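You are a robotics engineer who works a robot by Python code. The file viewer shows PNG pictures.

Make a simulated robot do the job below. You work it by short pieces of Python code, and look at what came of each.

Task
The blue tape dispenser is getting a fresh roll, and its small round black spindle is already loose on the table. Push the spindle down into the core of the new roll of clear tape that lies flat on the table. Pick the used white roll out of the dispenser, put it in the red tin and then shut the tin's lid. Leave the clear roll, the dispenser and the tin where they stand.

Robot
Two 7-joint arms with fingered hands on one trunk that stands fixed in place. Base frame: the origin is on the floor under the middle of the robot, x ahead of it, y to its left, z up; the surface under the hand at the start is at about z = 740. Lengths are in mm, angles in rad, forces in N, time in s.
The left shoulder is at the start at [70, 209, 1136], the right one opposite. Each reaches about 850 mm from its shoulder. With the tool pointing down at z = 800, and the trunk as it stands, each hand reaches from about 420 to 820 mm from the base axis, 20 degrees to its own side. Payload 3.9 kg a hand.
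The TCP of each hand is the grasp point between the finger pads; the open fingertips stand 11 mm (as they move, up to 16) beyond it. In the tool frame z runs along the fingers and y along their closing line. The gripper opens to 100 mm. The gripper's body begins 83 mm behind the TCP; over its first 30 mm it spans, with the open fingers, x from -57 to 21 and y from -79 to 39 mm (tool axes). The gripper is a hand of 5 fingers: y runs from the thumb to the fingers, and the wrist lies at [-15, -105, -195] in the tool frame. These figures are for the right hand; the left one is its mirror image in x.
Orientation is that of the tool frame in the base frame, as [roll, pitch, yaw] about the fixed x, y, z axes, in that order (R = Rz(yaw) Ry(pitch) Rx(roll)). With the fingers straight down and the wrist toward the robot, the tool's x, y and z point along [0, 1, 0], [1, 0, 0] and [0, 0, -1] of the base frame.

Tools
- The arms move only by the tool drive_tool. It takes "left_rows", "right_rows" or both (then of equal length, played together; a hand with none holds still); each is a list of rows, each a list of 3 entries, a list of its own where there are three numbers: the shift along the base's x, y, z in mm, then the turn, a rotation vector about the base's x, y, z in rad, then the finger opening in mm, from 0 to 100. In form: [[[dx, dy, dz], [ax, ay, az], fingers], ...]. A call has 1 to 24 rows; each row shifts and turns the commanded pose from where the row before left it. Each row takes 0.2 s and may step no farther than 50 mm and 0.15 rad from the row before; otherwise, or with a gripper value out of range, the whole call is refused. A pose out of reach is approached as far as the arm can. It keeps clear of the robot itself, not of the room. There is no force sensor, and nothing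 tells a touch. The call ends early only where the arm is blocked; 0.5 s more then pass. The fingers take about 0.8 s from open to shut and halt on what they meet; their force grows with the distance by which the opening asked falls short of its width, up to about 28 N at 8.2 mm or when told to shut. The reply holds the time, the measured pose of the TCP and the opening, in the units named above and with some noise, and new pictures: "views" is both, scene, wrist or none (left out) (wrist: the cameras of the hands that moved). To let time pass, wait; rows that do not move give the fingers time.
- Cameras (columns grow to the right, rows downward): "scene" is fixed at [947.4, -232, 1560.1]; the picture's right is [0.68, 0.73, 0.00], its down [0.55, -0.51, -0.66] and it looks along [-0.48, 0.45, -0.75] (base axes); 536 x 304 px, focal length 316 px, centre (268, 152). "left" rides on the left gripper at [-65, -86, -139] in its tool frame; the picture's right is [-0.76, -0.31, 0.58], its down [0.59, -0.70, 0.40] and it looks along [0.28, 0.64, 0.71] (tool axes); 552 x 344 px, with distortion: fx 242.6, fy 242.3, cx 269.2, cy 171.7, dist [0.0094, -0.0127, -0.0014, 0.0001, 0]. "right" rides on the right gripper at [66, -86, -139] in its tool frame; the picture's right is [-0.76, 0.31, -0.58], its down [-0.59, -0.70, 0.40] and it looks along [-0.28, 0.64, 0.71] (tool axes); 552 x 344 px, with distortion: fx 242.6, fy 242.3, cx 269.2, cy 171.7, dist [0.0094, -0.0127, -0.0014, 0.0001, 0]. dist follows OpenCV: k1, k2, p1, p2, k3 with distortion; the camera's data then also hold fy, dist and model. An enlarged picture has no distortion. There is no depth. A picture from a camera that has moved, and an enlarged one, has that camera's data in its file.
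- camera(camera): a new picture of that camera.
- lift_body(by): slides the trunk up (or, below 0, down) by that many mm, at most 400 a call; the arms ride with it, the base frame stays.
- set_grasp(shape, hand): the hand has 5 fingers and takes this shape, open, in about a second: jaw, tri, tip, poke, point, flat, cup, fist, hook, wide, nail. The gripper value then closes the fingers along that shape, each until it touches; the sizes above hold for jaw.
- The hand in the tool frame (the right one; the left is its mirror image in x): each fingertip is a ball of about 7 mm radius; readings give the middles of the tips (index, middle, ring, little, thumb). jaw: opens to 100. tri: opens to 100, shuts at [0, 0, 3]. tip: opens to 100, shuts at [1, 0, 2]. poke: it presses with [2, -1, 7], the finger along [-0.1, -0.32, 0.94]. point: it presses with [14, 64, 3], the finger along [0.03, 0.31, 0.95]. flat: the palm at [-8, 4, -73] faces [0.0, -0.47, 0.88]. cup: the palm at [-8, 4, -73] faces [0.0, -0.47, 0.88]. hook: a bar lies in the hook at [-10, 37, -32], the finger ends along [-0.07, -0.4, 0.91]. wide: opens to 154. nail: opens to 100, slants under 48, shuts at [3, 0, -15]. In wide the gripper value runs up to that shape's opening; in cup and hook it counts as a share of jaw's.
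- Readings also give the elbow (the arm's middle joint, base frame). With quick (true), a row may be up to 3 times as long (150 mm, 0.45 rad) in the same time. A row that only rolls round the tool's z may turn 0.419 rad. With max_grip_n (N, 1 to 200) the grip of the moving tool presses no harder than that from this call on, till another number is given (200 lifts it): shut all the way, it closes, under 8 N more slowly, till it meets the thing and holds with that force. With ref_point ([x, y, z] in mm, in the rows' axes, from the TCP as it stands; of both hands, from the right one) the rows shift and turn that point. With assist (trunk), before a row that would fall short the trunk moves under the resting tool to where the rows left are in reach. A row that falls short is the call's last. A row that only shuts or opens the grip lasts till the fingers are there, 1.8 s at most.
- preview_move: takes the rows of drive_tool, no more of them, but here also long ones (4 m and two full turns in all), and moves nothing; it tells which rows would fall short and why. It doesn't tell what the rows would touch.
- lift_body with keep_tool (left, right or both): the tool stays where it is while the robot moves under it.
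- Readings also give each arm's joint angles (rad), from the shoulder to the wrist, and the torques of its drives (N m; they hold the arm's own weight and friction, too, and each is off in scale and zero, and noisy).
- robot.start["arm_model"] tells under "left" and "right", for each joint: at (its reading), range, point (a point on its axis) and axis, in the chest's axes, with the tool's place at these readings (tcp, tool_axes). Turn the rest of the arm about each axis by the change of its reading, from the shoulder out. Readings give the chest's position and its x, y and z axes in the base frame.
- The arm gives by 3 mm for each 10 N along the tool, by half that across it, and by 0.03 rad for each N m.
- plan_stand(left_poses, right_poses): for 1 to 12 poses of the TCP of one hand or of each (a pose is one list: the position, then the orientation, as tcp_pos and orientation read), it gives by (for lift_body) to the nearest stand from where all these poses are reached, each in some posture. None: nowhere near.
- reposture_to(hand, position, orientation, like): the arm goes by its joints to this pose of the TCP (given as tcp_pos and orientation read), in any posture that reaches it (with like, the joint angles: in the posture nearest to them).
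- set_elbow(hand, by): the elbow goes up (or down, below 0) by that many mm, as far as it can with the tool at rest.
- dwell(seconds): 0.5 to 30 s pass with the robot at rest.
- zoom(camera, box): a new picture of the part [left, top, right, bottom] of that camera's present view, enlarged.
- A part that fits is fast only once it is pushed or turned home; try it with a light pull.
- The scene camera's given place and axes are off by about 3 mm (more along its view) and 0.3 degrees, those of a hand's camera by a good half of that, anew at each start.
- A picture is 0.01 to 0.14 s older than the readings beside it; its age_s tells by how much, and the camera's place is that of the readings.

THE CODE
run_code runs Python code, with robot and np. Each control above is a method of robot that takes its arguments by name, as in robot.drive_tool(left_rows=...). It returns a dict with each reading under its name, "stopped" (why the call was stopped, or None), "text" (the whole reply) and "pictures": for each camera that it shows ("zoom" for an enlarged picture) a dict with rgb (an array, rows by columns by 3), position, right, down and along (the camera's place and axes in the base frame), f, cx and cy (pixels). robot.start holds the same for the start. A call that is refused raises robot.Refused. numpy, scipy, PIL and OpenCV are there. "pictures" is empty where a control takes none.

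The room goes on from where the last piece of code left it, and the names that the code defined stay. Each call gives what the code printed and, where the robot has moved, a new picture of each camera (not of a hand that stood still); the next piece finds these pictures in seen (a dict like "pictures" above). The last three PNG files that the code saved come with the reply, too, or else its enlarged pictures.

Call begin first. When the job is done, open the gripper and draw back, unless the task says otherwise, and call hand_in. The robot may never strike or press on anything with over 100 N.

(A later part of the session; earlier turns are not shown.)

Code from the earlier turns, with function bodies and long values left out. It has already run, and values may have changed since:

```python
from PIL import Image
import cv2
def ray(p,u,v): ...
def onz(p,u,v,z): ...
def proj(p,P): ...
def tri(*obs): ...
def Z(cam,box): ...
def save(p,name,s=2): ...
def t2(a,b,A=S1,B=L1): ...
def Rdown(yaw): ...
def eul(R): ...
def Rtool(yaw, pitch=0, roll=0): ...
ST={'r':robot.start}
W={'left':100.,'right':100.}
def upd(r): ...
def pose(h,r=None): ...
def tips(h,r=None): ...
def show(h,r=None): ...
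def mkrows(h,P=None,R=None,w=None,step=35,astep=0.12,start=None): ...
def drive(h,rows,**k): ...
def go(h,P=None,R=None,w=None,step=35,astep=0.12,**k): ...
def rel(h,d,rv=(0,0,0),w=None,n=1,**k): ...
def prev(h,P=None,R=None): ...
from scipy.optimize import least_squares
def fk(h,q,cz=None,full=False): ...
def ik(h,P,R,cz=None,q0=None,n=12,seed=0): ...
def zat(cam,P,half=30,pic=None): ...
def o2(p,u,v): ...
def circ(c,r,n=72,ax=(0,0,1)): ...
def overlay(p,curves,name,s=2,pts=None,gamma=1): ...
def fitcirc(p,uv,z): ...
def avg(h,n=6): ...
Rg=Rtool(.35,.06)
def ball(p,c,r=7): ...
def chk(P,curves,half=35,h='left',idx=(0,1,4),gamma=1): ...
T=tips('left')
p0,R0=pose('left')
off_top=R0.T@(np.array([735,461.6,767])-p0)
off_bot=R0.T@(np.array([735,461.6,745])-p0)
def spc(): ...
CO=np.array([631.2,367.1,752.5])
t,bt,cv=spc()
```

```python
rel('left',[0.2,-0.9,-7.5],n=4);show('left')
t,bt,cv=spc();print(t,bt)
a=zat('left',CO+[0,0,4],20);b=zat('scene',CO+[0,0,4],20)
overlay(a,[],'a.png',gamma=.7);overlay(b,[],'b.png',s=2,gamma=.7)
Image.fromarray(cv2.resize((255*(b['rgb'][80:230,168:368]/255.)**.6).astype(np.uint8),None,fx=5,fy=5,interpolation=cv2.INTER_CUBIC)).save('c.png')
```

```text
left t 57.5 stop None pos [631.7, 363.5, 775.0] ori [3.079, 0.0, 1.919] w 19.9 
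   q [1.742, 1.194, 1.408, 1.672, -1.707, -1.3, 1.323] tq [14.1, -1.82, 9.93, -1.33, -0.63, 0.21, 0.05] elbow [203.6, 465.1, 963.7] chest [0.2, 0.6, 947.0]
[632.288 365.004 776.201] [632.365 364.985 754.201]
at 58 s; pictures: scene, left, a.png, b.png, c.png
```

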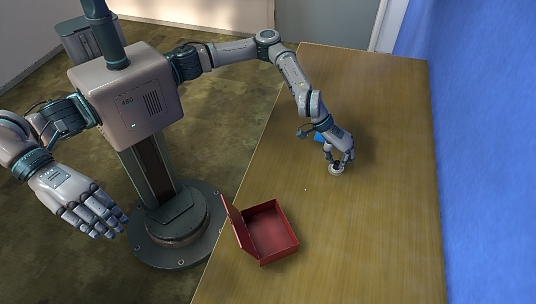

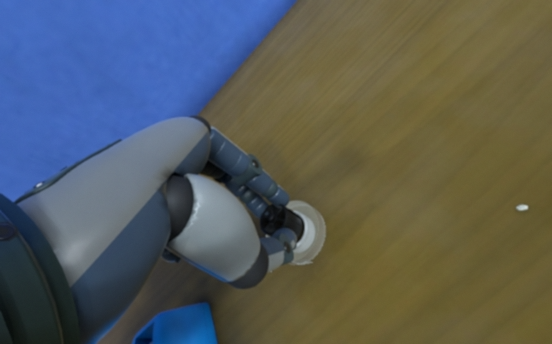

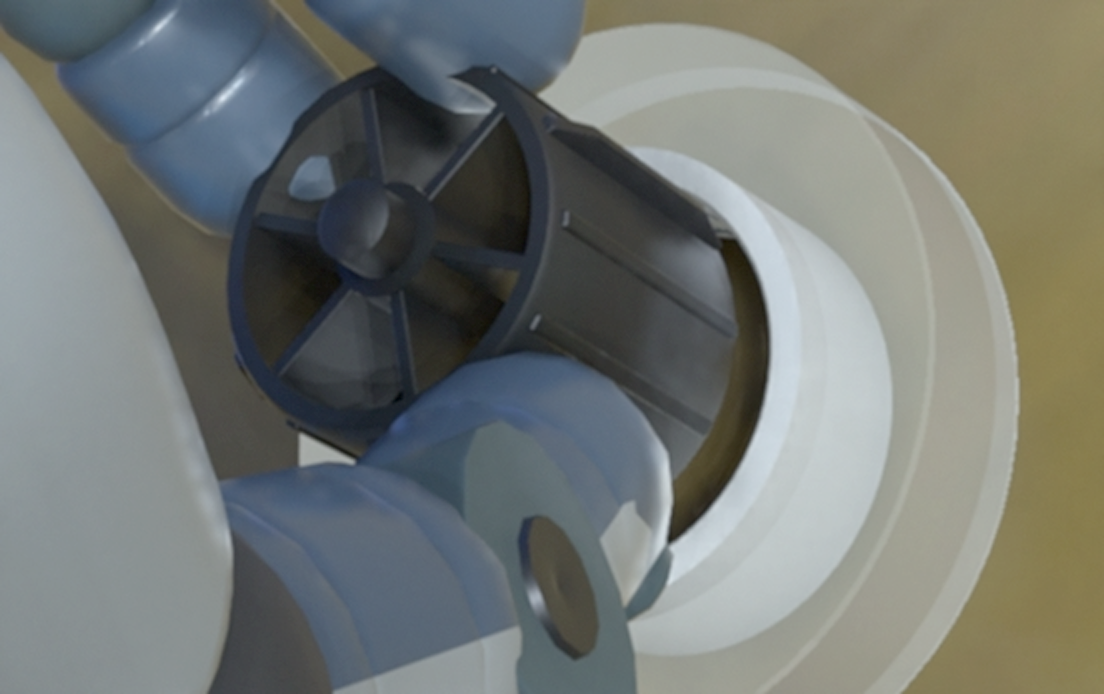

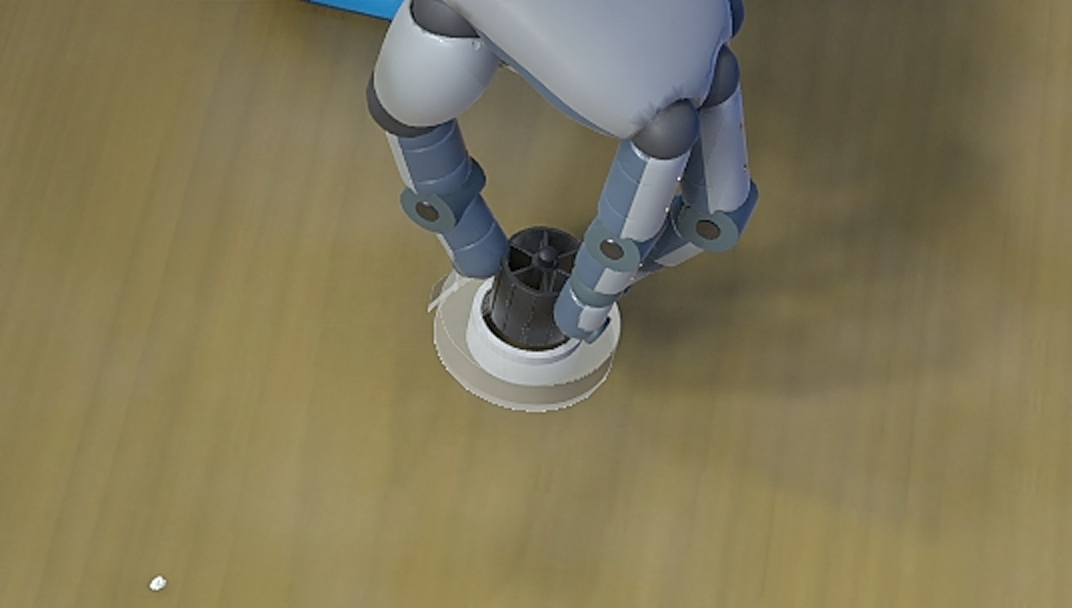

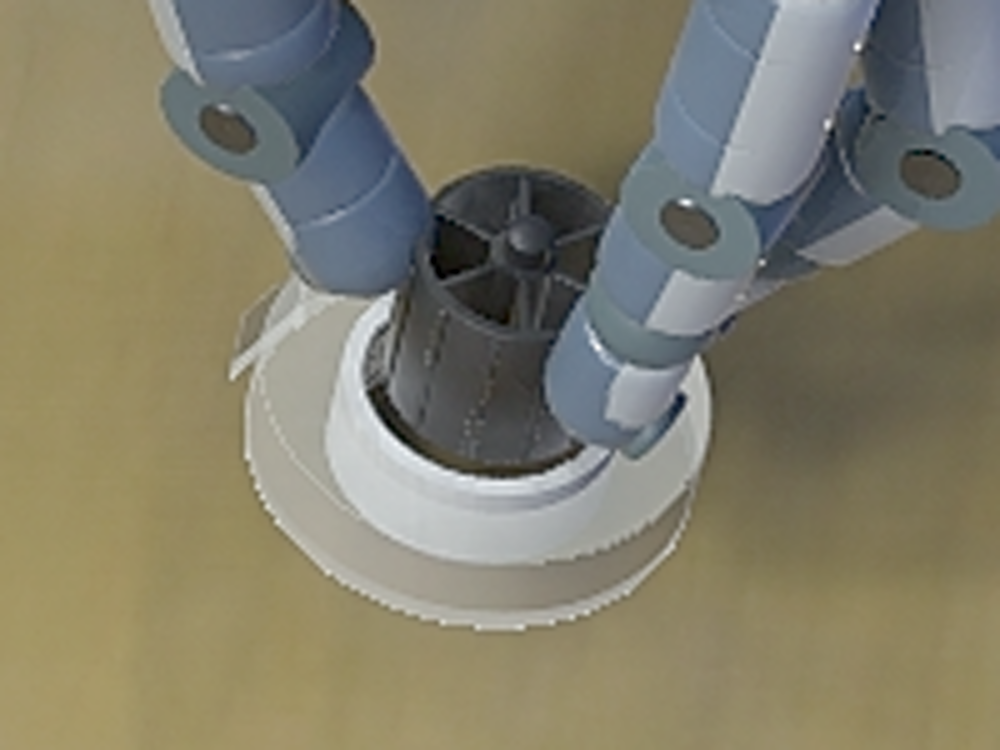

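```python
def fit3(obs,r,c0,freez=True,ax=(0,0,1)):
    def f(c):
        res=[]
        for p,uv in obs:
            for u,v in uv:
                o,d=ray(p,u,v);X=o+d*((c[2]-o[2])/d[2]);res.append(np.linalg.norm(X[:2]-c[:2])-r)
        if not freez: res.append(100*(c[2]-c0[2]))
        return res
    o=least_squares(f,c0);return o.x,np.round(o.fun,2)
h2=lambda L:[(u/2-.25,v/2-.25) for u,v in L]
h5=lambda L:[((u+.5)/5-.5+168,(v+.5)/5-.5+80) for u,v in L]
sbL=h2([(722,262),(733,300),(735,335),(728,385),(712,428),(690,462),(674,480)]);ciL=h2([(740,238),(760,285),(769,340),(762,405),(740,462),(705,510),(672,540)])
stL=h2([(229,280),(243,205),(330,95),(550,200),(535,285),(330,425),(262,378)])
sbS=h5([(393,390),(410,425),(445,455),(490,468),(535,465),(570,447)]);ciS=h5([(363,370),(375,412),(405,447),(450,470),(495,477),(545,470),(585,447)])
print('core L',fit3([(a,ciL)],12.9,CO,False));print('core S',fit3([(b,ciS)],12.9,CO,False))
print('core',fit3([(a,ciL),(b,ciS)],12.9,CO))
print('sp',fit3([(a,sbL),(b,sbS)],11.6,bt))
for z in (754,755):
    print('spL',fit3([(a,sbL)],11.6,np.r_[bt[:2],z],False));print('spS',fit3([(b,sbS)],11.6,np.r_[bt[:2],z],False)); print('top',fit3([(a,stL)],11.7,np.r_[bt[:2],z+22],False))
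```

```text
core L (array([630.682, 366.513, 752.5  ]), array([ 0.1 , -0.06, -0.05, -0.01,  0.03, -0.01,  0.03,  0.  ]))
core S (array([630.216, 366.215, 752.5  ]), array([ 0.04, -0.03,  0.1 ,  0.03, -0.12, -0.07,  0.16,  0.  ]))
core (array([630.482, 366.083, 752.992]), array([-0.06, -0.23, -0.22, -0.16, -0.11, -0.12, -0.05,  0.24,  0.2 ,  0.32,  0.21, -0.01, -0.07,  0.06]))
sp (array([631.615, 366.719, 753.637]), array([-0.27, -0.24, -0.25, -0.19, -0.12, -0.13, -0.14, -0.02,  0.3 ,  0.66,  0.42, -0.02, -0.59]))
spL (array([631.423, 366.768, 754.   ]), array([-0.03,  0.01, -0.01,  0.02,  0.05, -0.01, -0.05, -0.  ]))
spS (array([631.575, 366.081, 754.   ]), array([-0.43, -0.11,  0.34,  0.22, -0.05, -0.45, -0.  ]))
top (array([632.054, 366.301, 776.   ]), array([ 0.25,  0.26, -0.48, -0.04,  0.07, -0.23, -0.25, -0.  ]))
spL (array([631.021, 366.227, 755.   ]), array([-0.04,  0.01, -0.  ,  0.03,  0.05, -0.01, -0.06, -0.  ]))
spS (array([631.959, 365.356, 755.   ]), array([-0.43, -0.11,  0.34,  0.22, -0.05, -0.46, -0.  ]))
top (array([631.58, 365.55, 777.  ]), array([ 0.19,  0.19, -0.58, -0.16, -0.04, -0.28, -0.29, -0.  ]))
at 58 s; pictures: none, as the robot has not moved
```

```python
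rel('left',[-1.0,-0.3,0],n=1)
rel('left',[0,0,-4],n=4);show('left')
def look(P,half=20):
    a=zat('left',P,half);b=zat('scene',P,half)
    overlay(a,[],'a.png',gamma=.7)
    Image.fromarray(cv2.resize((255*(b['rgb'][70:234,148:388]/255.)**.6).astype(np.uint8),None,fx=4.5,fy=4.5,interpolation=cv2.INTER_CUBIC)).save('b.png')
    return a,b
a,b=look(CO+[0,0,4])
```

```text
left t 58.9 stop None pos [629.0, 365.2, 770.3] ori [3.079, 0.0, 1.919] w 19.9 
   q [1.738, 1.197, 1.403, 1.677, -1.714, -1.293, 1.326] tq [14.12, -1.33, 10.03, -1.04, -0.61, 0.23, 0.05] elbow [201.8, 467.5, 965.3] chest [0.2, 0.6, 947.0]
at 59 s; pictures: scene, left, a.png, b.png
```

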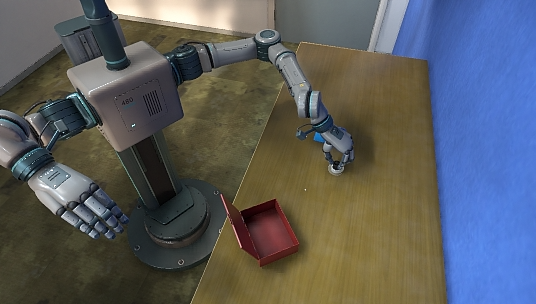

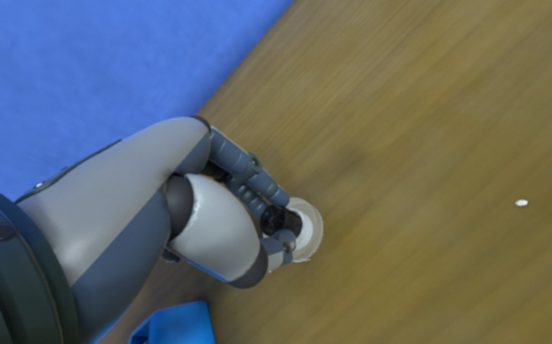

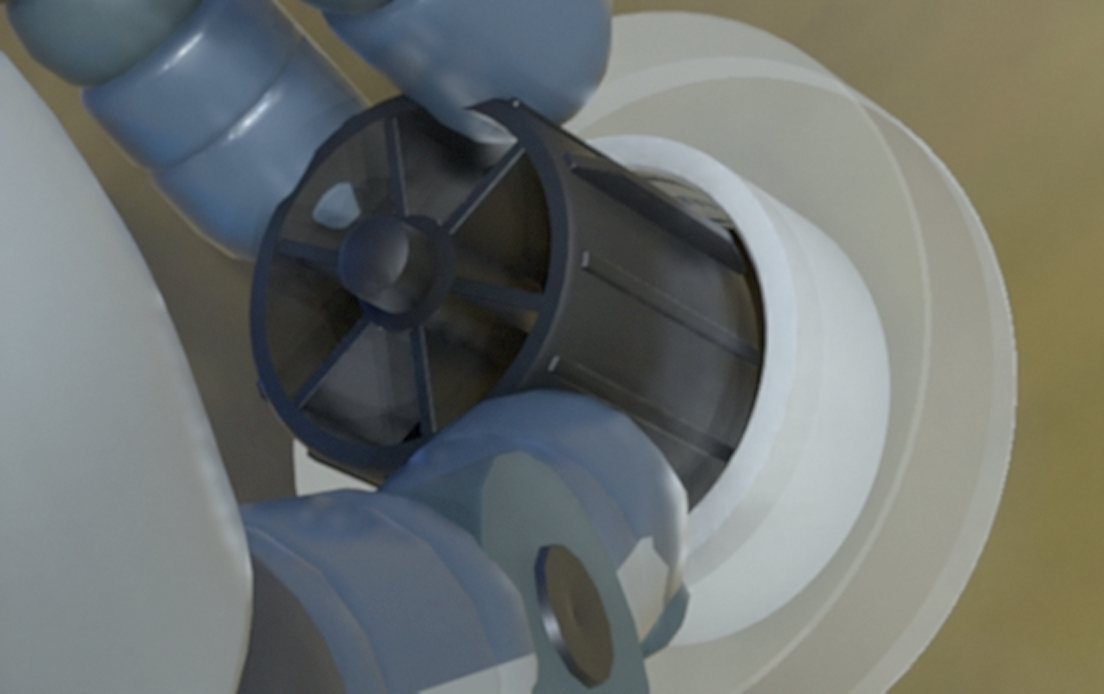

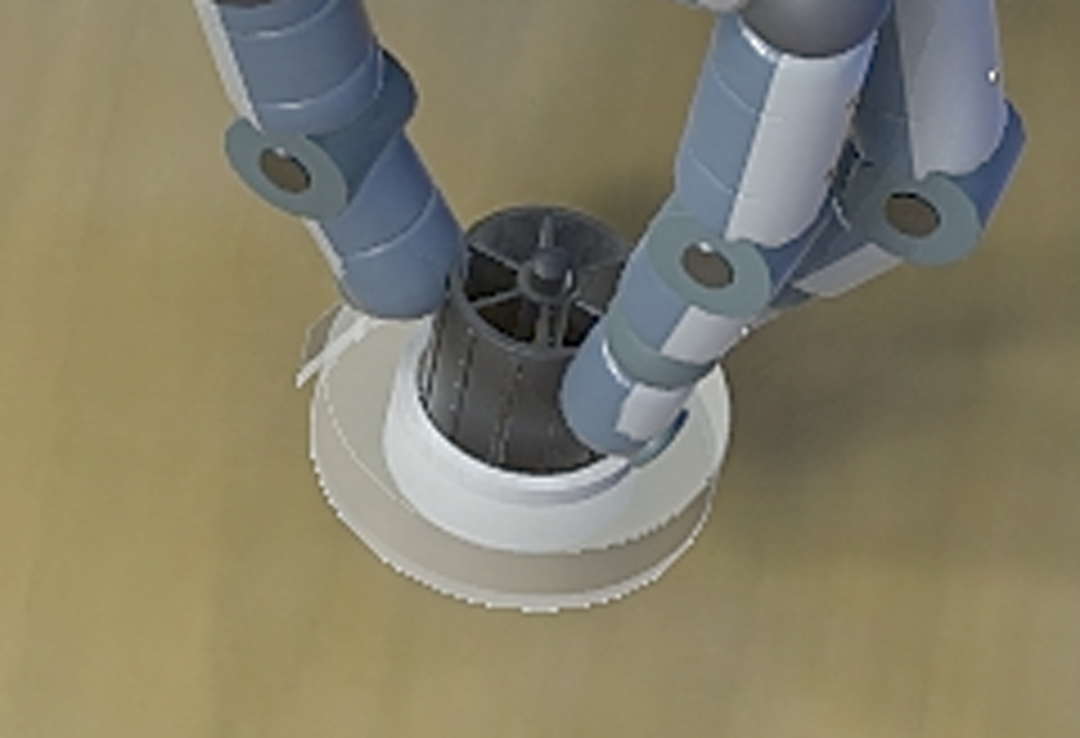

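```python
rel('left',[0.3,0,-3],n=3);show('left')
rel('left',[0,0,-2.5],n=3);show('left')
a,b=look(CO+[0,0,4])
print(tips('left'))
```

```text
left t 59.8 stop None pos [629.6, 364.7, 769.1] ori [3.079, 0.0, 1.919] w 19.9 
   q [1.735, 1.196, 1.4, 1.677, -1.721, -1.286, 1.328] tq [13.67, -0.72, 9.57, -0.94, -0.54, 0.15, 0.02] elbow [201.0, 465.4, 963.3] chest [0.1, 0.6, 947.0]
left t 60.5 stop None pos [629.9, 365.1, 764.9] ori [3.079, 0.0, 1.919] w 19.8 
   q [1.731, 1.196, 1.396, 1.677, -1.728, -1.279, 1.33] tq [13.82, -1.01, 9.83, -0.96, -0.6, 0.24, 0.06] elbow [203.7, 462.8, 962.0] chest [0.2, 0.6, 947.0]
[[647.555 361.509 762.657]
 [643.156 380.338 762.901]
 [599.877 378.458 817.924]
 [599.873 388.137 826.046]
 [615.243 359.354 761.81 ]]
at 61 s; pictures: scene, left, a.png, b.png
```

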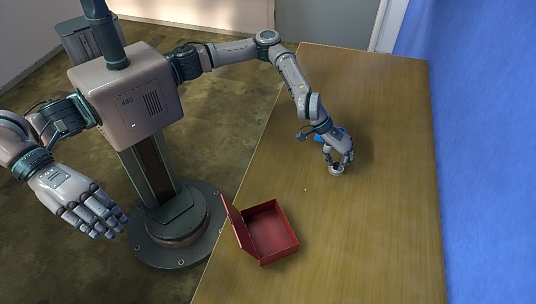

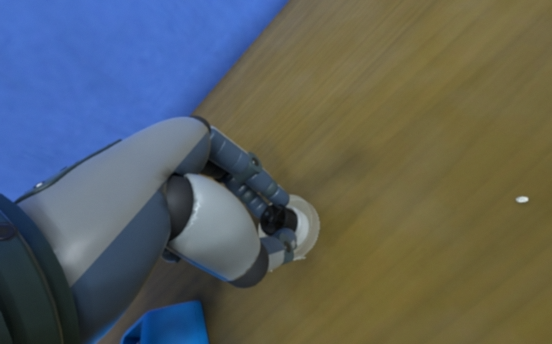

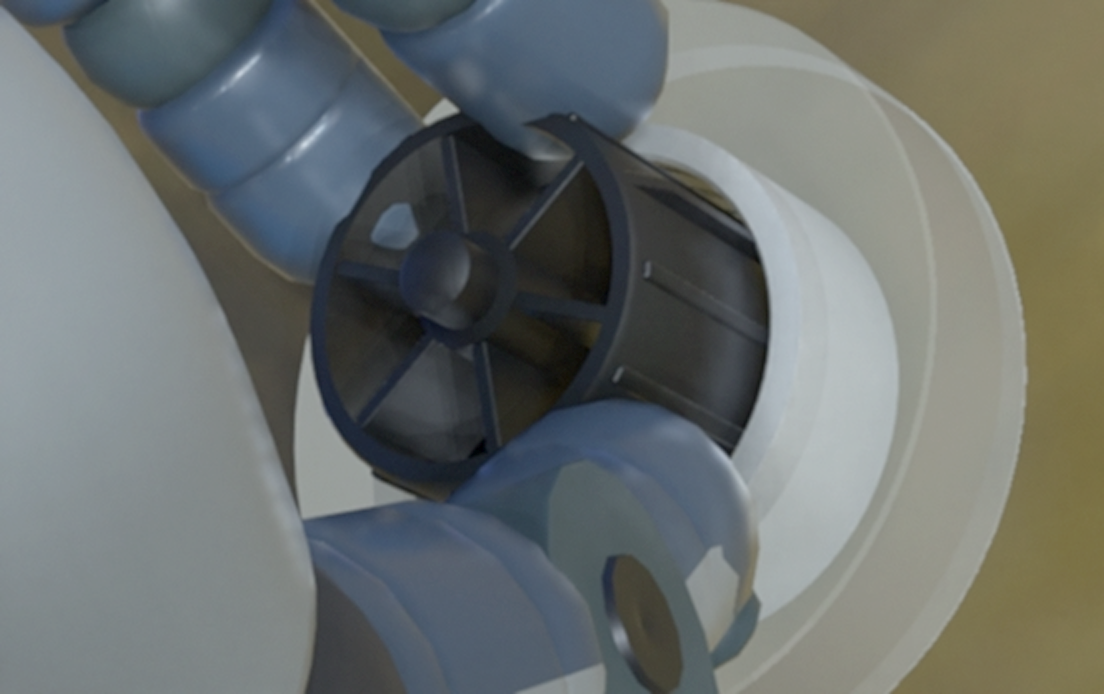

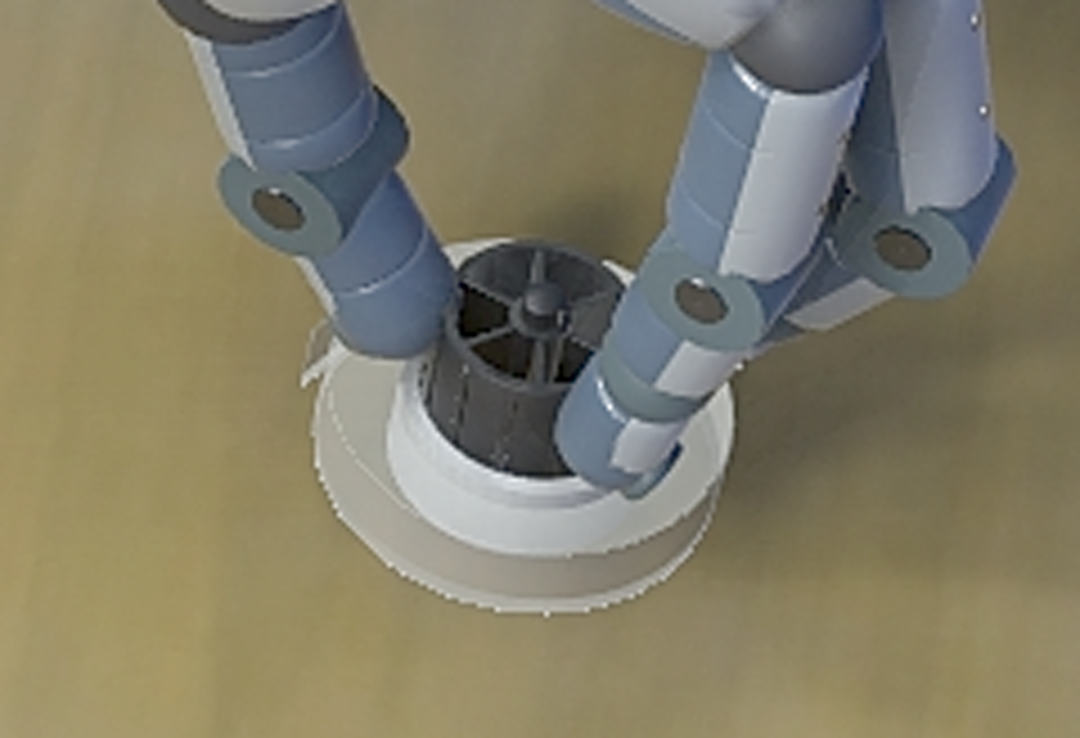

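```python
def Jac(h):
    q=ST['r'][h+'_joint angles'];P,R,pts,axs=fk(h,q,full=True)
    return np.cross(axs,P-pts).T
print(Jac('left')[2]/1000)
print(avg('left',3)['tq'])
for i in range(2):
    rel('left',[0,0,-1.0],n=1);x=avg('left',3);print(x['p'],x['tq'],x['w'],x['t'][[0,1,4]].tolist())
a,b=look(CO+[0,0,4])
```

```text
[ 0.56  -0.025  0.465 -0.027 -0.076  0.038  0.01 ]
[14.477 -1.413 10.017 -1.04  -0.543  0.183  0.03 ]
[629.967 365.    764.6  ] [13.523 -1.047  9.207 -0.957 -0.4    0.07   0.007] 19.4 [[-8.033333333333333, 14.633333333333333, 3.3000000000000003], [9.166666666666666, 17.466666666666665, 3.0], [-0.10000000000000002, -15.699999999999998, 2.3]]
[629.867 364.8   764.5  ] [12.47  -1.117  8.46  -0.937 -0.25   0.03  -0.023] 18.4 [[-7.900000000000001, 14.699999999999998, 3.7000000000000006], [7.900000000000001, 17.4, 2.7999999999999994], [-0.10000000000000002, -15.699999999999998, 2.3]]
at 66 s; pictures: scene, a.png, b.png
```

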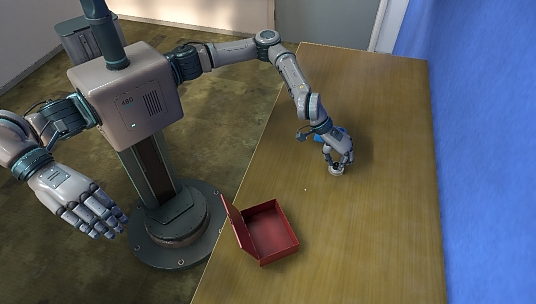

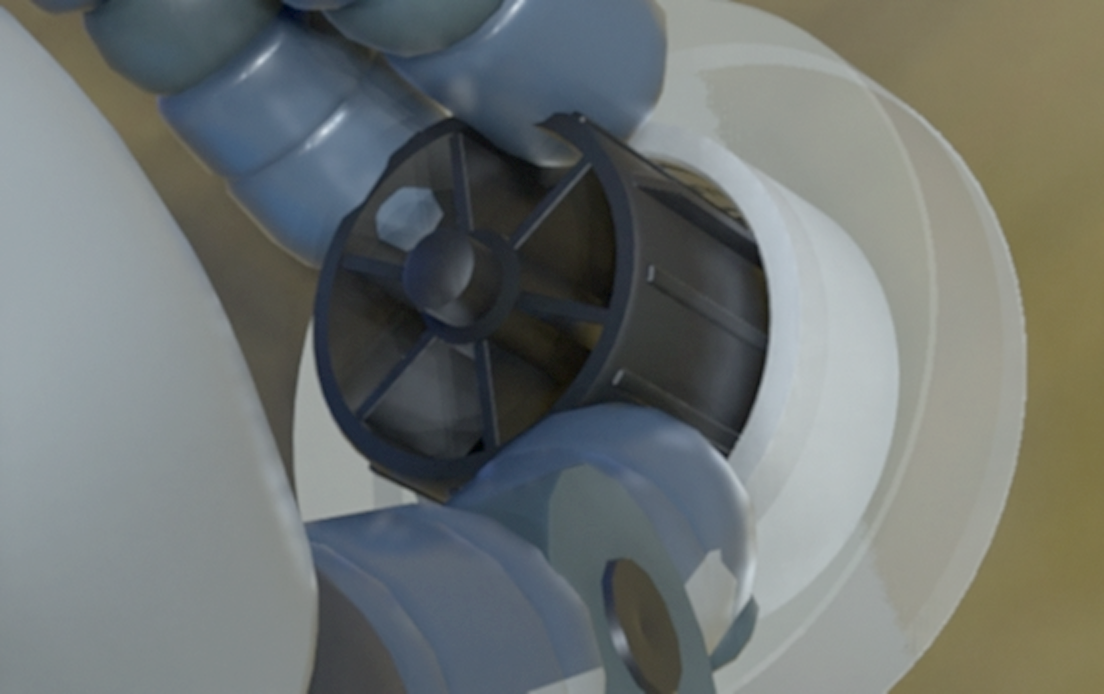

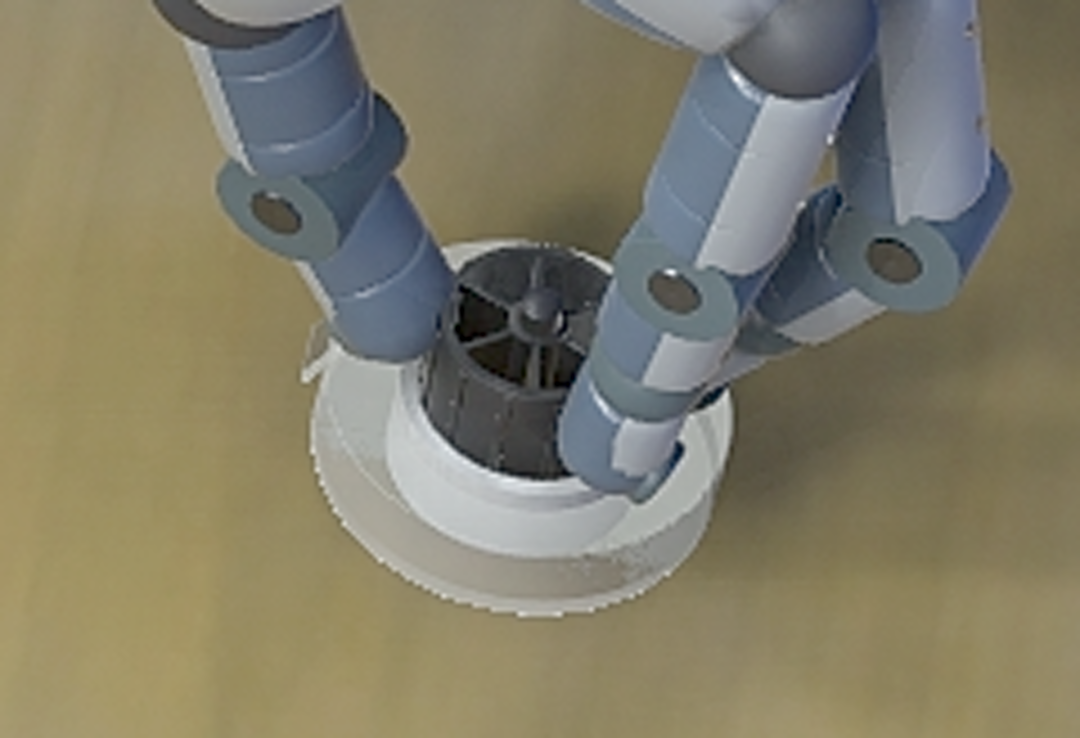

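```python
rel('left',[0,0,1.5],n=1)
drive('left',[[[0,0,0],[0,0,0],w] for w in (16,22,28,36,42,42)])
rel('left',[0,0,35],n=4);show('left')
a=zat('left',CO+[0,0,4],25);b=zat('scene',CO+[0,0,4],25)
cv=[circ(CO*[1,1,0]+[-.6,-.6,767],11.8),circ(CO+[-.6,-.6,0],15.4)]
overlay(a,cv,'a.png',gamma=.7);overlay(b,cv,'b.png',gamma=.7)
Image.fromarray(cv2.resize((255*(b['rgb'][70:234,148:388]/255.)**.6).astype(np.uint8),None,fx=4.5,fy=4.5,interpolation=cv2.INTER_CUBIC)).save('c.png')
```

```text
left t 69.8 stop None pos [629.2, 364.7, 800.3] ori [3.08, 0.001, 1.918] w 39.3 
   q [1.798, 1.192, 1.41, 1.67, -1.649, -1.354, 1.312] tq [14.63, -2.47, 9.98, -1.37, -0.45, 0.17, -0.02] elbow [201.2, 466.8, 974.2] chest [0.0, 0.5, 947.0]
at 70 s; pictures: scene, left, a.png, b.png, c.png
```

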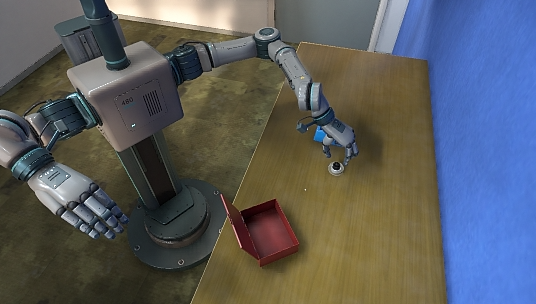

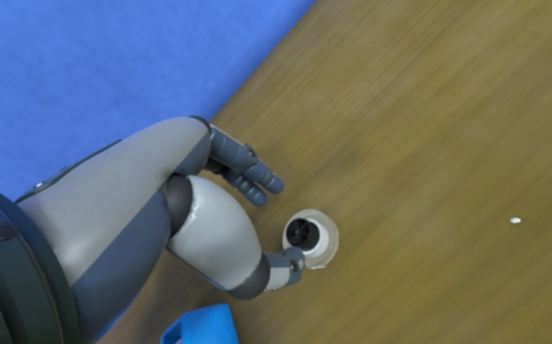

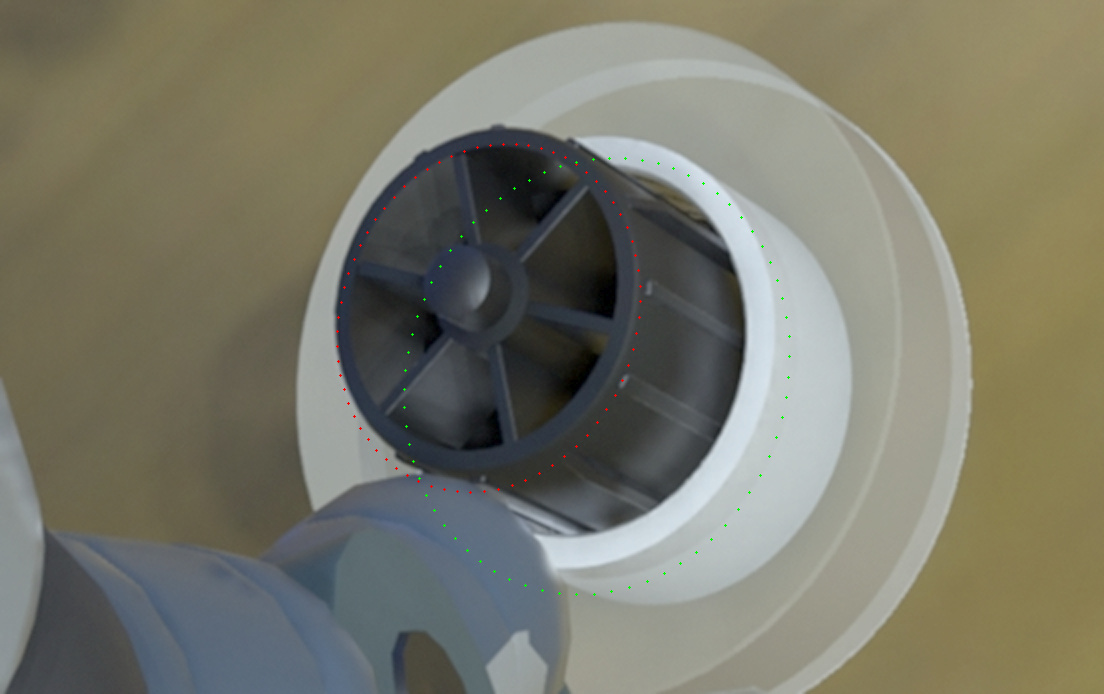

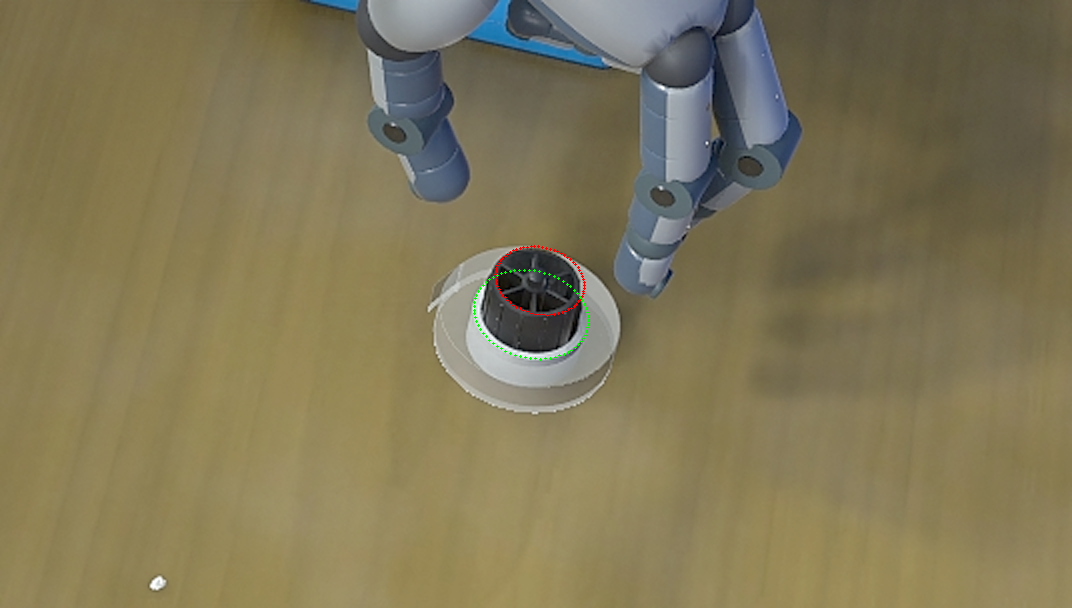

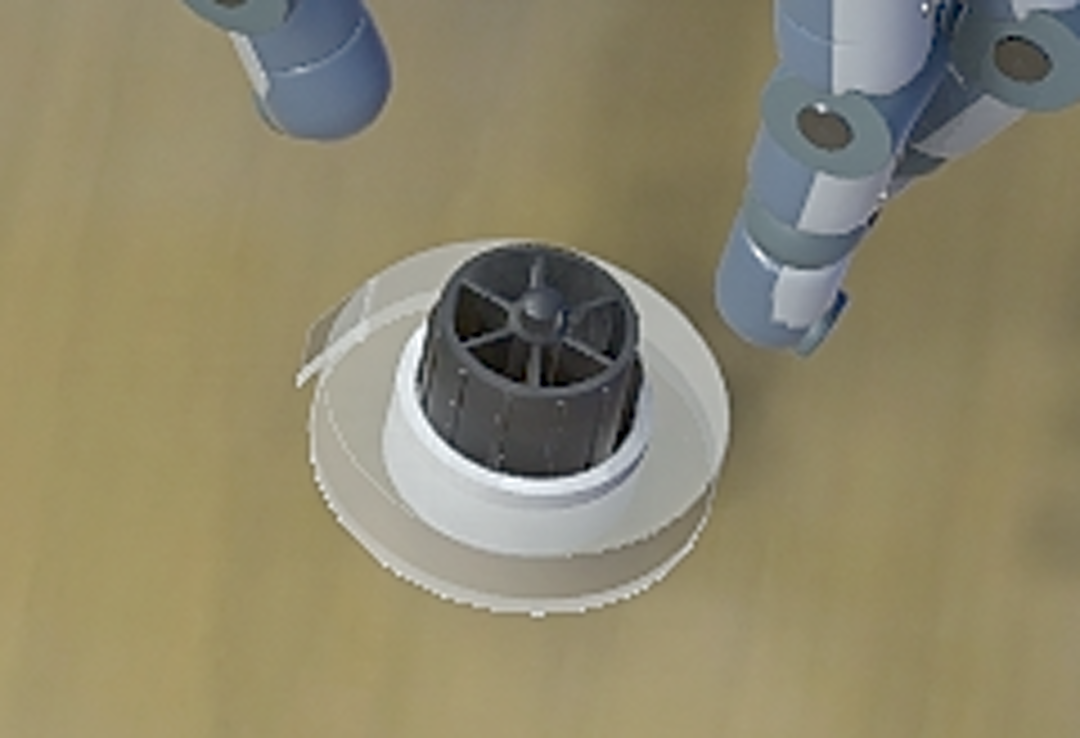

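```python
pin,e=tri(o2(a,457,283),o2(b,535,277));print(pin,e)
rel('left',[0,0,25],n=2)
r=upd(robot.set_grasp(shape='poke',hand='left'));print(r['left_fingertips'],r['left_width']);W['left']=0
Rp=Rtool(.35,.2)
go('left',None,Rp,w=0)
T=tips('left');print(T,ST['r']['left_fingertips'])
PIN=np.array([630.2,365.8,770.3])
go('left',pose('left')[0]+PIN+[0,0,7+12]-T[0],Rp,step=15)
T=tips('left');print(T)
a,b=chk(PIN+[0,0,5],[circ(PIN,2.7)],idx=(0,),half=30,gamma=.7)
```

```text
[630.835 364.536 771.413] [1.18, 1.18]
[[-1.9, 6.2, 1.5], [10.1, -8.2, -24.8], [24.5, -15.0, -36.0], [35.8, -12.0, -40.1], [-12.3, 1.2, -35.4]] 0.0
left t 72.9 stop None pos [629.7, 364.0, 825.7] ori [2.938, -0.004, 1.918] w 0.0 
   q [1.833, 1.25, 1.4, 1.78, -1.801, -1.318, 1.388] tq [13.0, -2.02, 10.03, -1.07, -0.72, 0.23, 0.05] elbow [186.8, 473.6, 971.2] chest [0.1, 0.6, 947.0]
[[632.42  362.003 826.485]
 [610.444 366.479 854.949]
 [598.673 378.247 862.026]
 [593.917 388.086 869.495]
 [621.371 352.956 863.508]] [[-2.8, 2.0, -0.4], [9.0, -11.0, -32.1], [24.1, -16.5, -40.4], [35.0, -16.1, -47.9], [-7.4, -3.7, -39.4]]
left t 74.0 stop None pos [628.2, 368.7, 787.8] ori [2.944, 0.005, 1.922] w 0.0 
   q [1.787, 1.267, 1.354, 1.791, -1.887, -1.232, 1.419] tq [13.21, -1.4, 9.93, -0.88, -0.71, 0.19, -0.01] elbow [181.6, 477.3, 963.5] chest [0.2, 0.7, 947.0]
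[[630.93  366.722 788.599]
 [609.009 371.41  817.071]
 [597.208 383.205 824.054]
 [592.431 393.103 831.432]
 [620.012 358.021 825.744]]
at 74 s; pictures: scene, left, a.png, b.png
```

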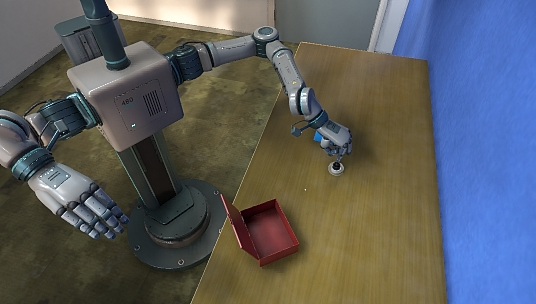

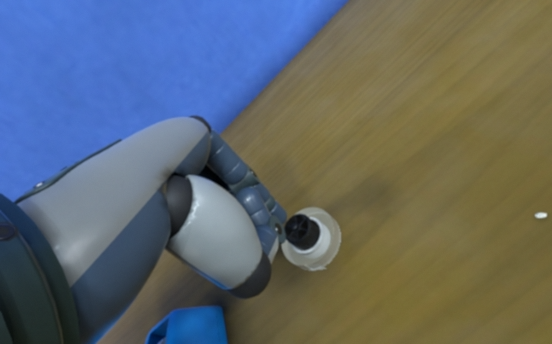

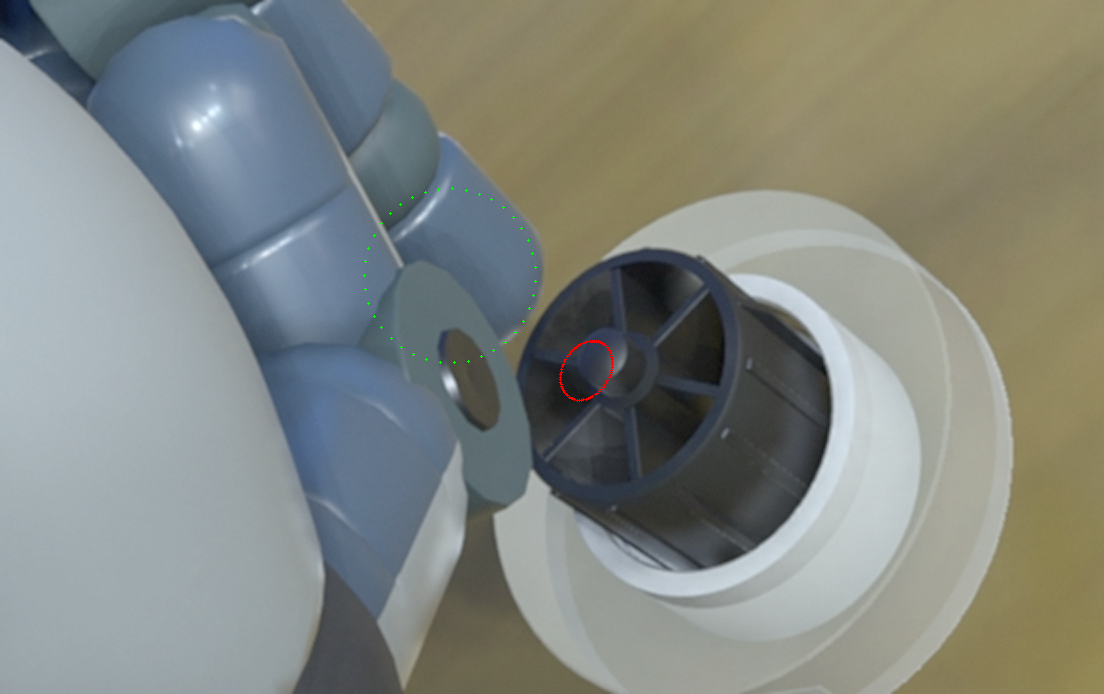

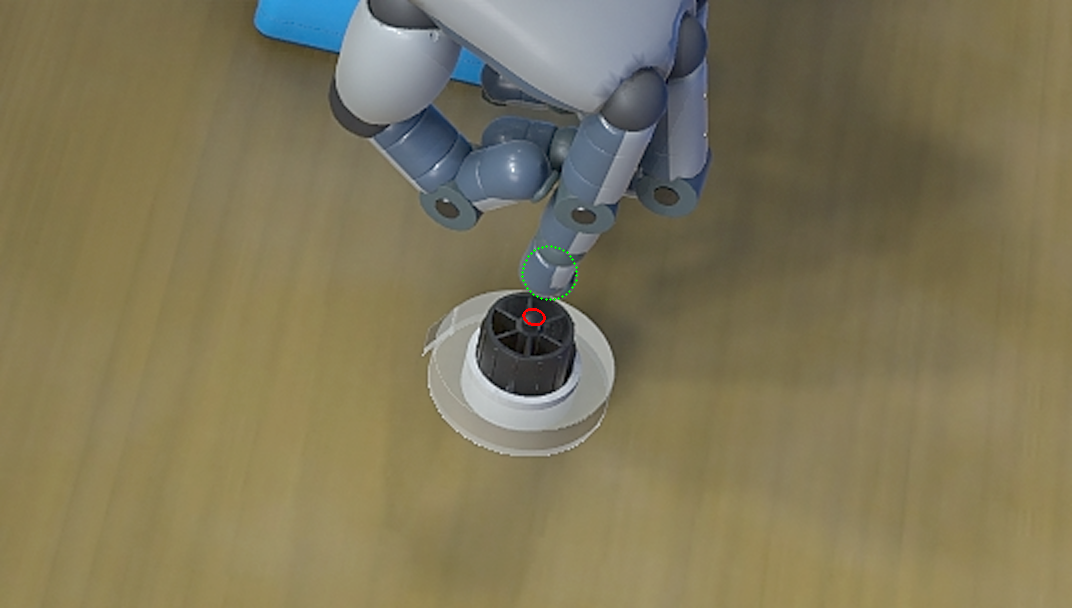

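```python
rel('left',[-0.5,-1.9,-8],n=3)
x0=avg('left',2);J=Jac('left')/1000;print(x0['p'],x0['tq'])
def force(h,x,x0):
    J=Jac(h)/1000
    return np.linalg.lstsq(J.T,-(x['tq']-x0['tq']),rcond=None)[0]
for i in range(7):
    rel('left',[0,0,-1.5],n=1);x=avg('left',2);F=force('left',x,x0)
    print(i,x['p'],(x['p']+x['R']@x['t'][0]),'F',F)
    if F[2]>9: break
a,b=chk(PIN+[0,0,0],[circ(PIN,2.7)],idx=(0,),half=30,gamma=.7)
```

```text
[627.1 367.3 779.1] [13.39  -1.795 10.09  -1.    -0.64   0.135  0.025]
0 [627.9 365.7 778. ] [630.631 363.724 778.798] F [-0.181 -0.042 -0.085]
1 [627.9 367.3 777.3] [630.631 365.324 778.098] F [ 0.105 -0.09  -0.136]
2 [627.3 366.8 775.6] [629.815 364.104 776.106] F [0.204 0.031 0.481]
3 [626.5  366.95 774.8 ] [629.376 364.92  775.52 ] F [ 0.794 -0.165  2.346]
4 [626.45 366.6  774.3 ] [628.803 363.95  774.474] F [ 0.753 -0.21   4.315]
5 [628.  366.1 774.2] [630.416 363.737 774.566] F [ 0.236 -0.246  6.051]
6 [626.3 365.7 775.1] [628.785 363.63  775.655] F [ 0.63  -0.294  7.547]
at 86 s; pictures: scene, left, a.png, b.png
```

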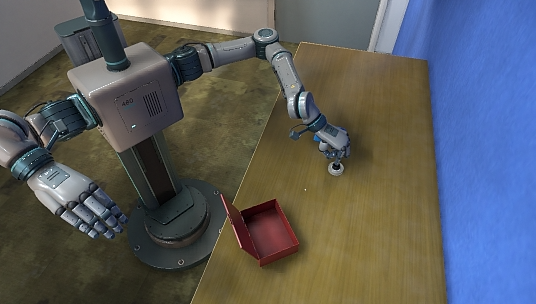

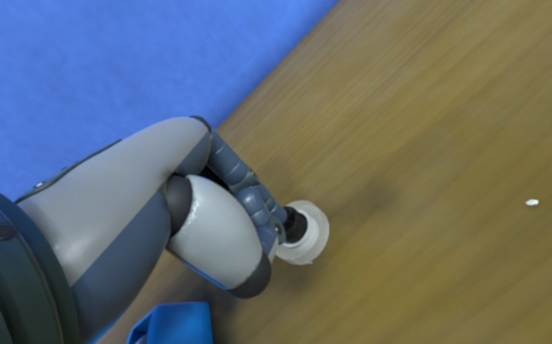

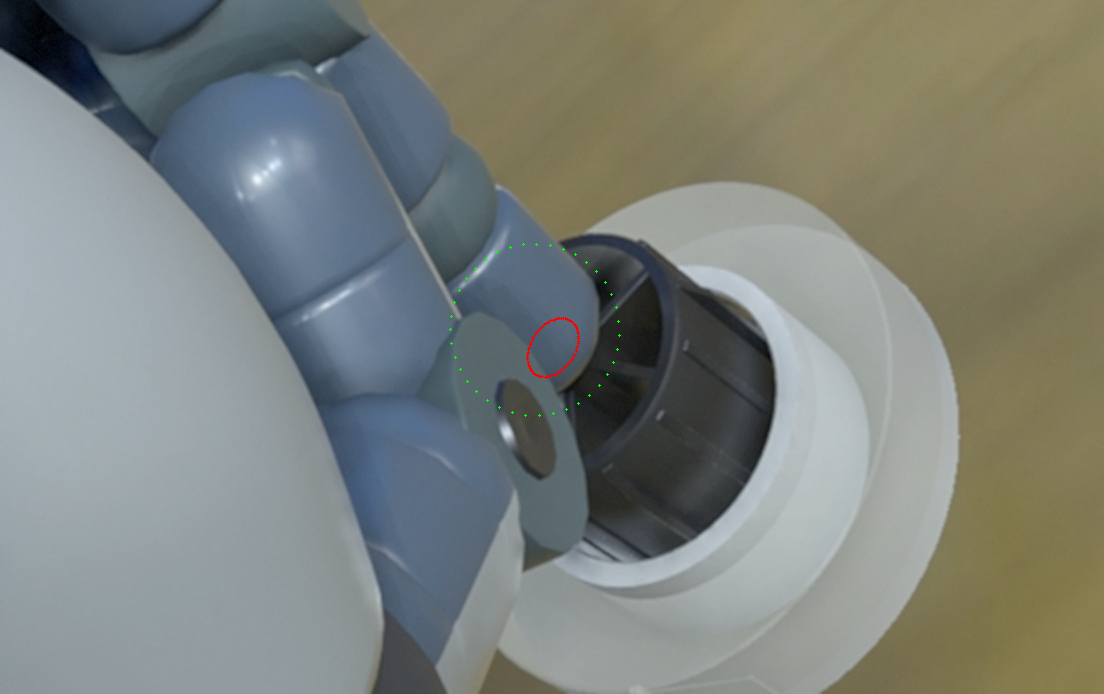

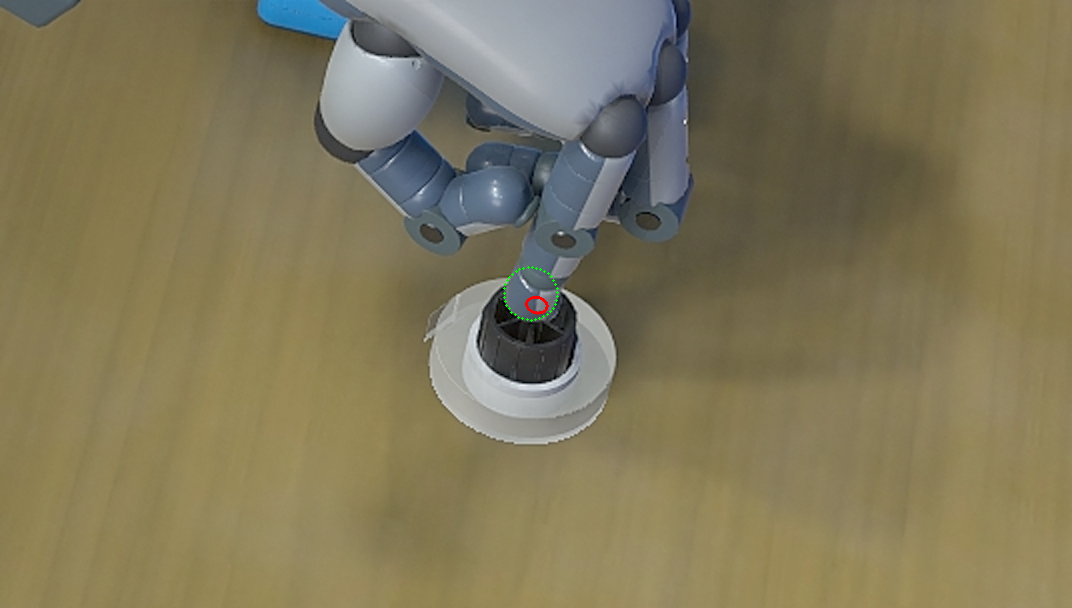

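```python
for i in range(3):
    rel('left',[0,0,-1.5],n=1);x=avg('left',2);F=force('left',x,x0)
    print(i,x['p'],(x['p']+x['R']@x['t'][0]),'F',F)
    if F[2]>12: break
rel('left',[0,0,12],n=4);rel('left',[0,0,40],n=3);show('left')
a=zat('left',CO+[0,0,4],25);b=zat('scene',CO+[0,0,4],25)
overlay(a,[],'a.png',gamma=.7)
Image.fromarray(cv2.resize((255*(b['rgb'][70:234,148:388]/255.)**.6).astype(np.uint8),None,fx=4.5,fy=4.5,interpolation=cv2.INTER_CUBIC)).save('c.png')
```

```text
0 [629.2 366.9 773.9] [630.515 364.561 773.853] F [-0.29   0.212  9.284]
1 [627.15 365.85 773.8 ] [624.703 361.01  774.727] F [ 2.657  0.611 10.168]
2 [628.6  367.1  772.35] [622.403 361.21  775.22 ] F [ 3.156  0.833 12.153]
left t 93.4 stop None pos [626.7, 366.0, 816.8] ori [2.942, 0.005, 1.923] w 0.0 
   q [1.852, 1.26, 1.372, 1.789, -1.803, -1.304, 1.395] tq [13.75, -1.96, 10.12, -1.46, -0.6, 0.07, 0.0] elbow [188.0, 473.3, 968.2] chest [-0.4, -0.5, 943.1]
at 93 s; pictures: scene, left, a.png, c.png
```

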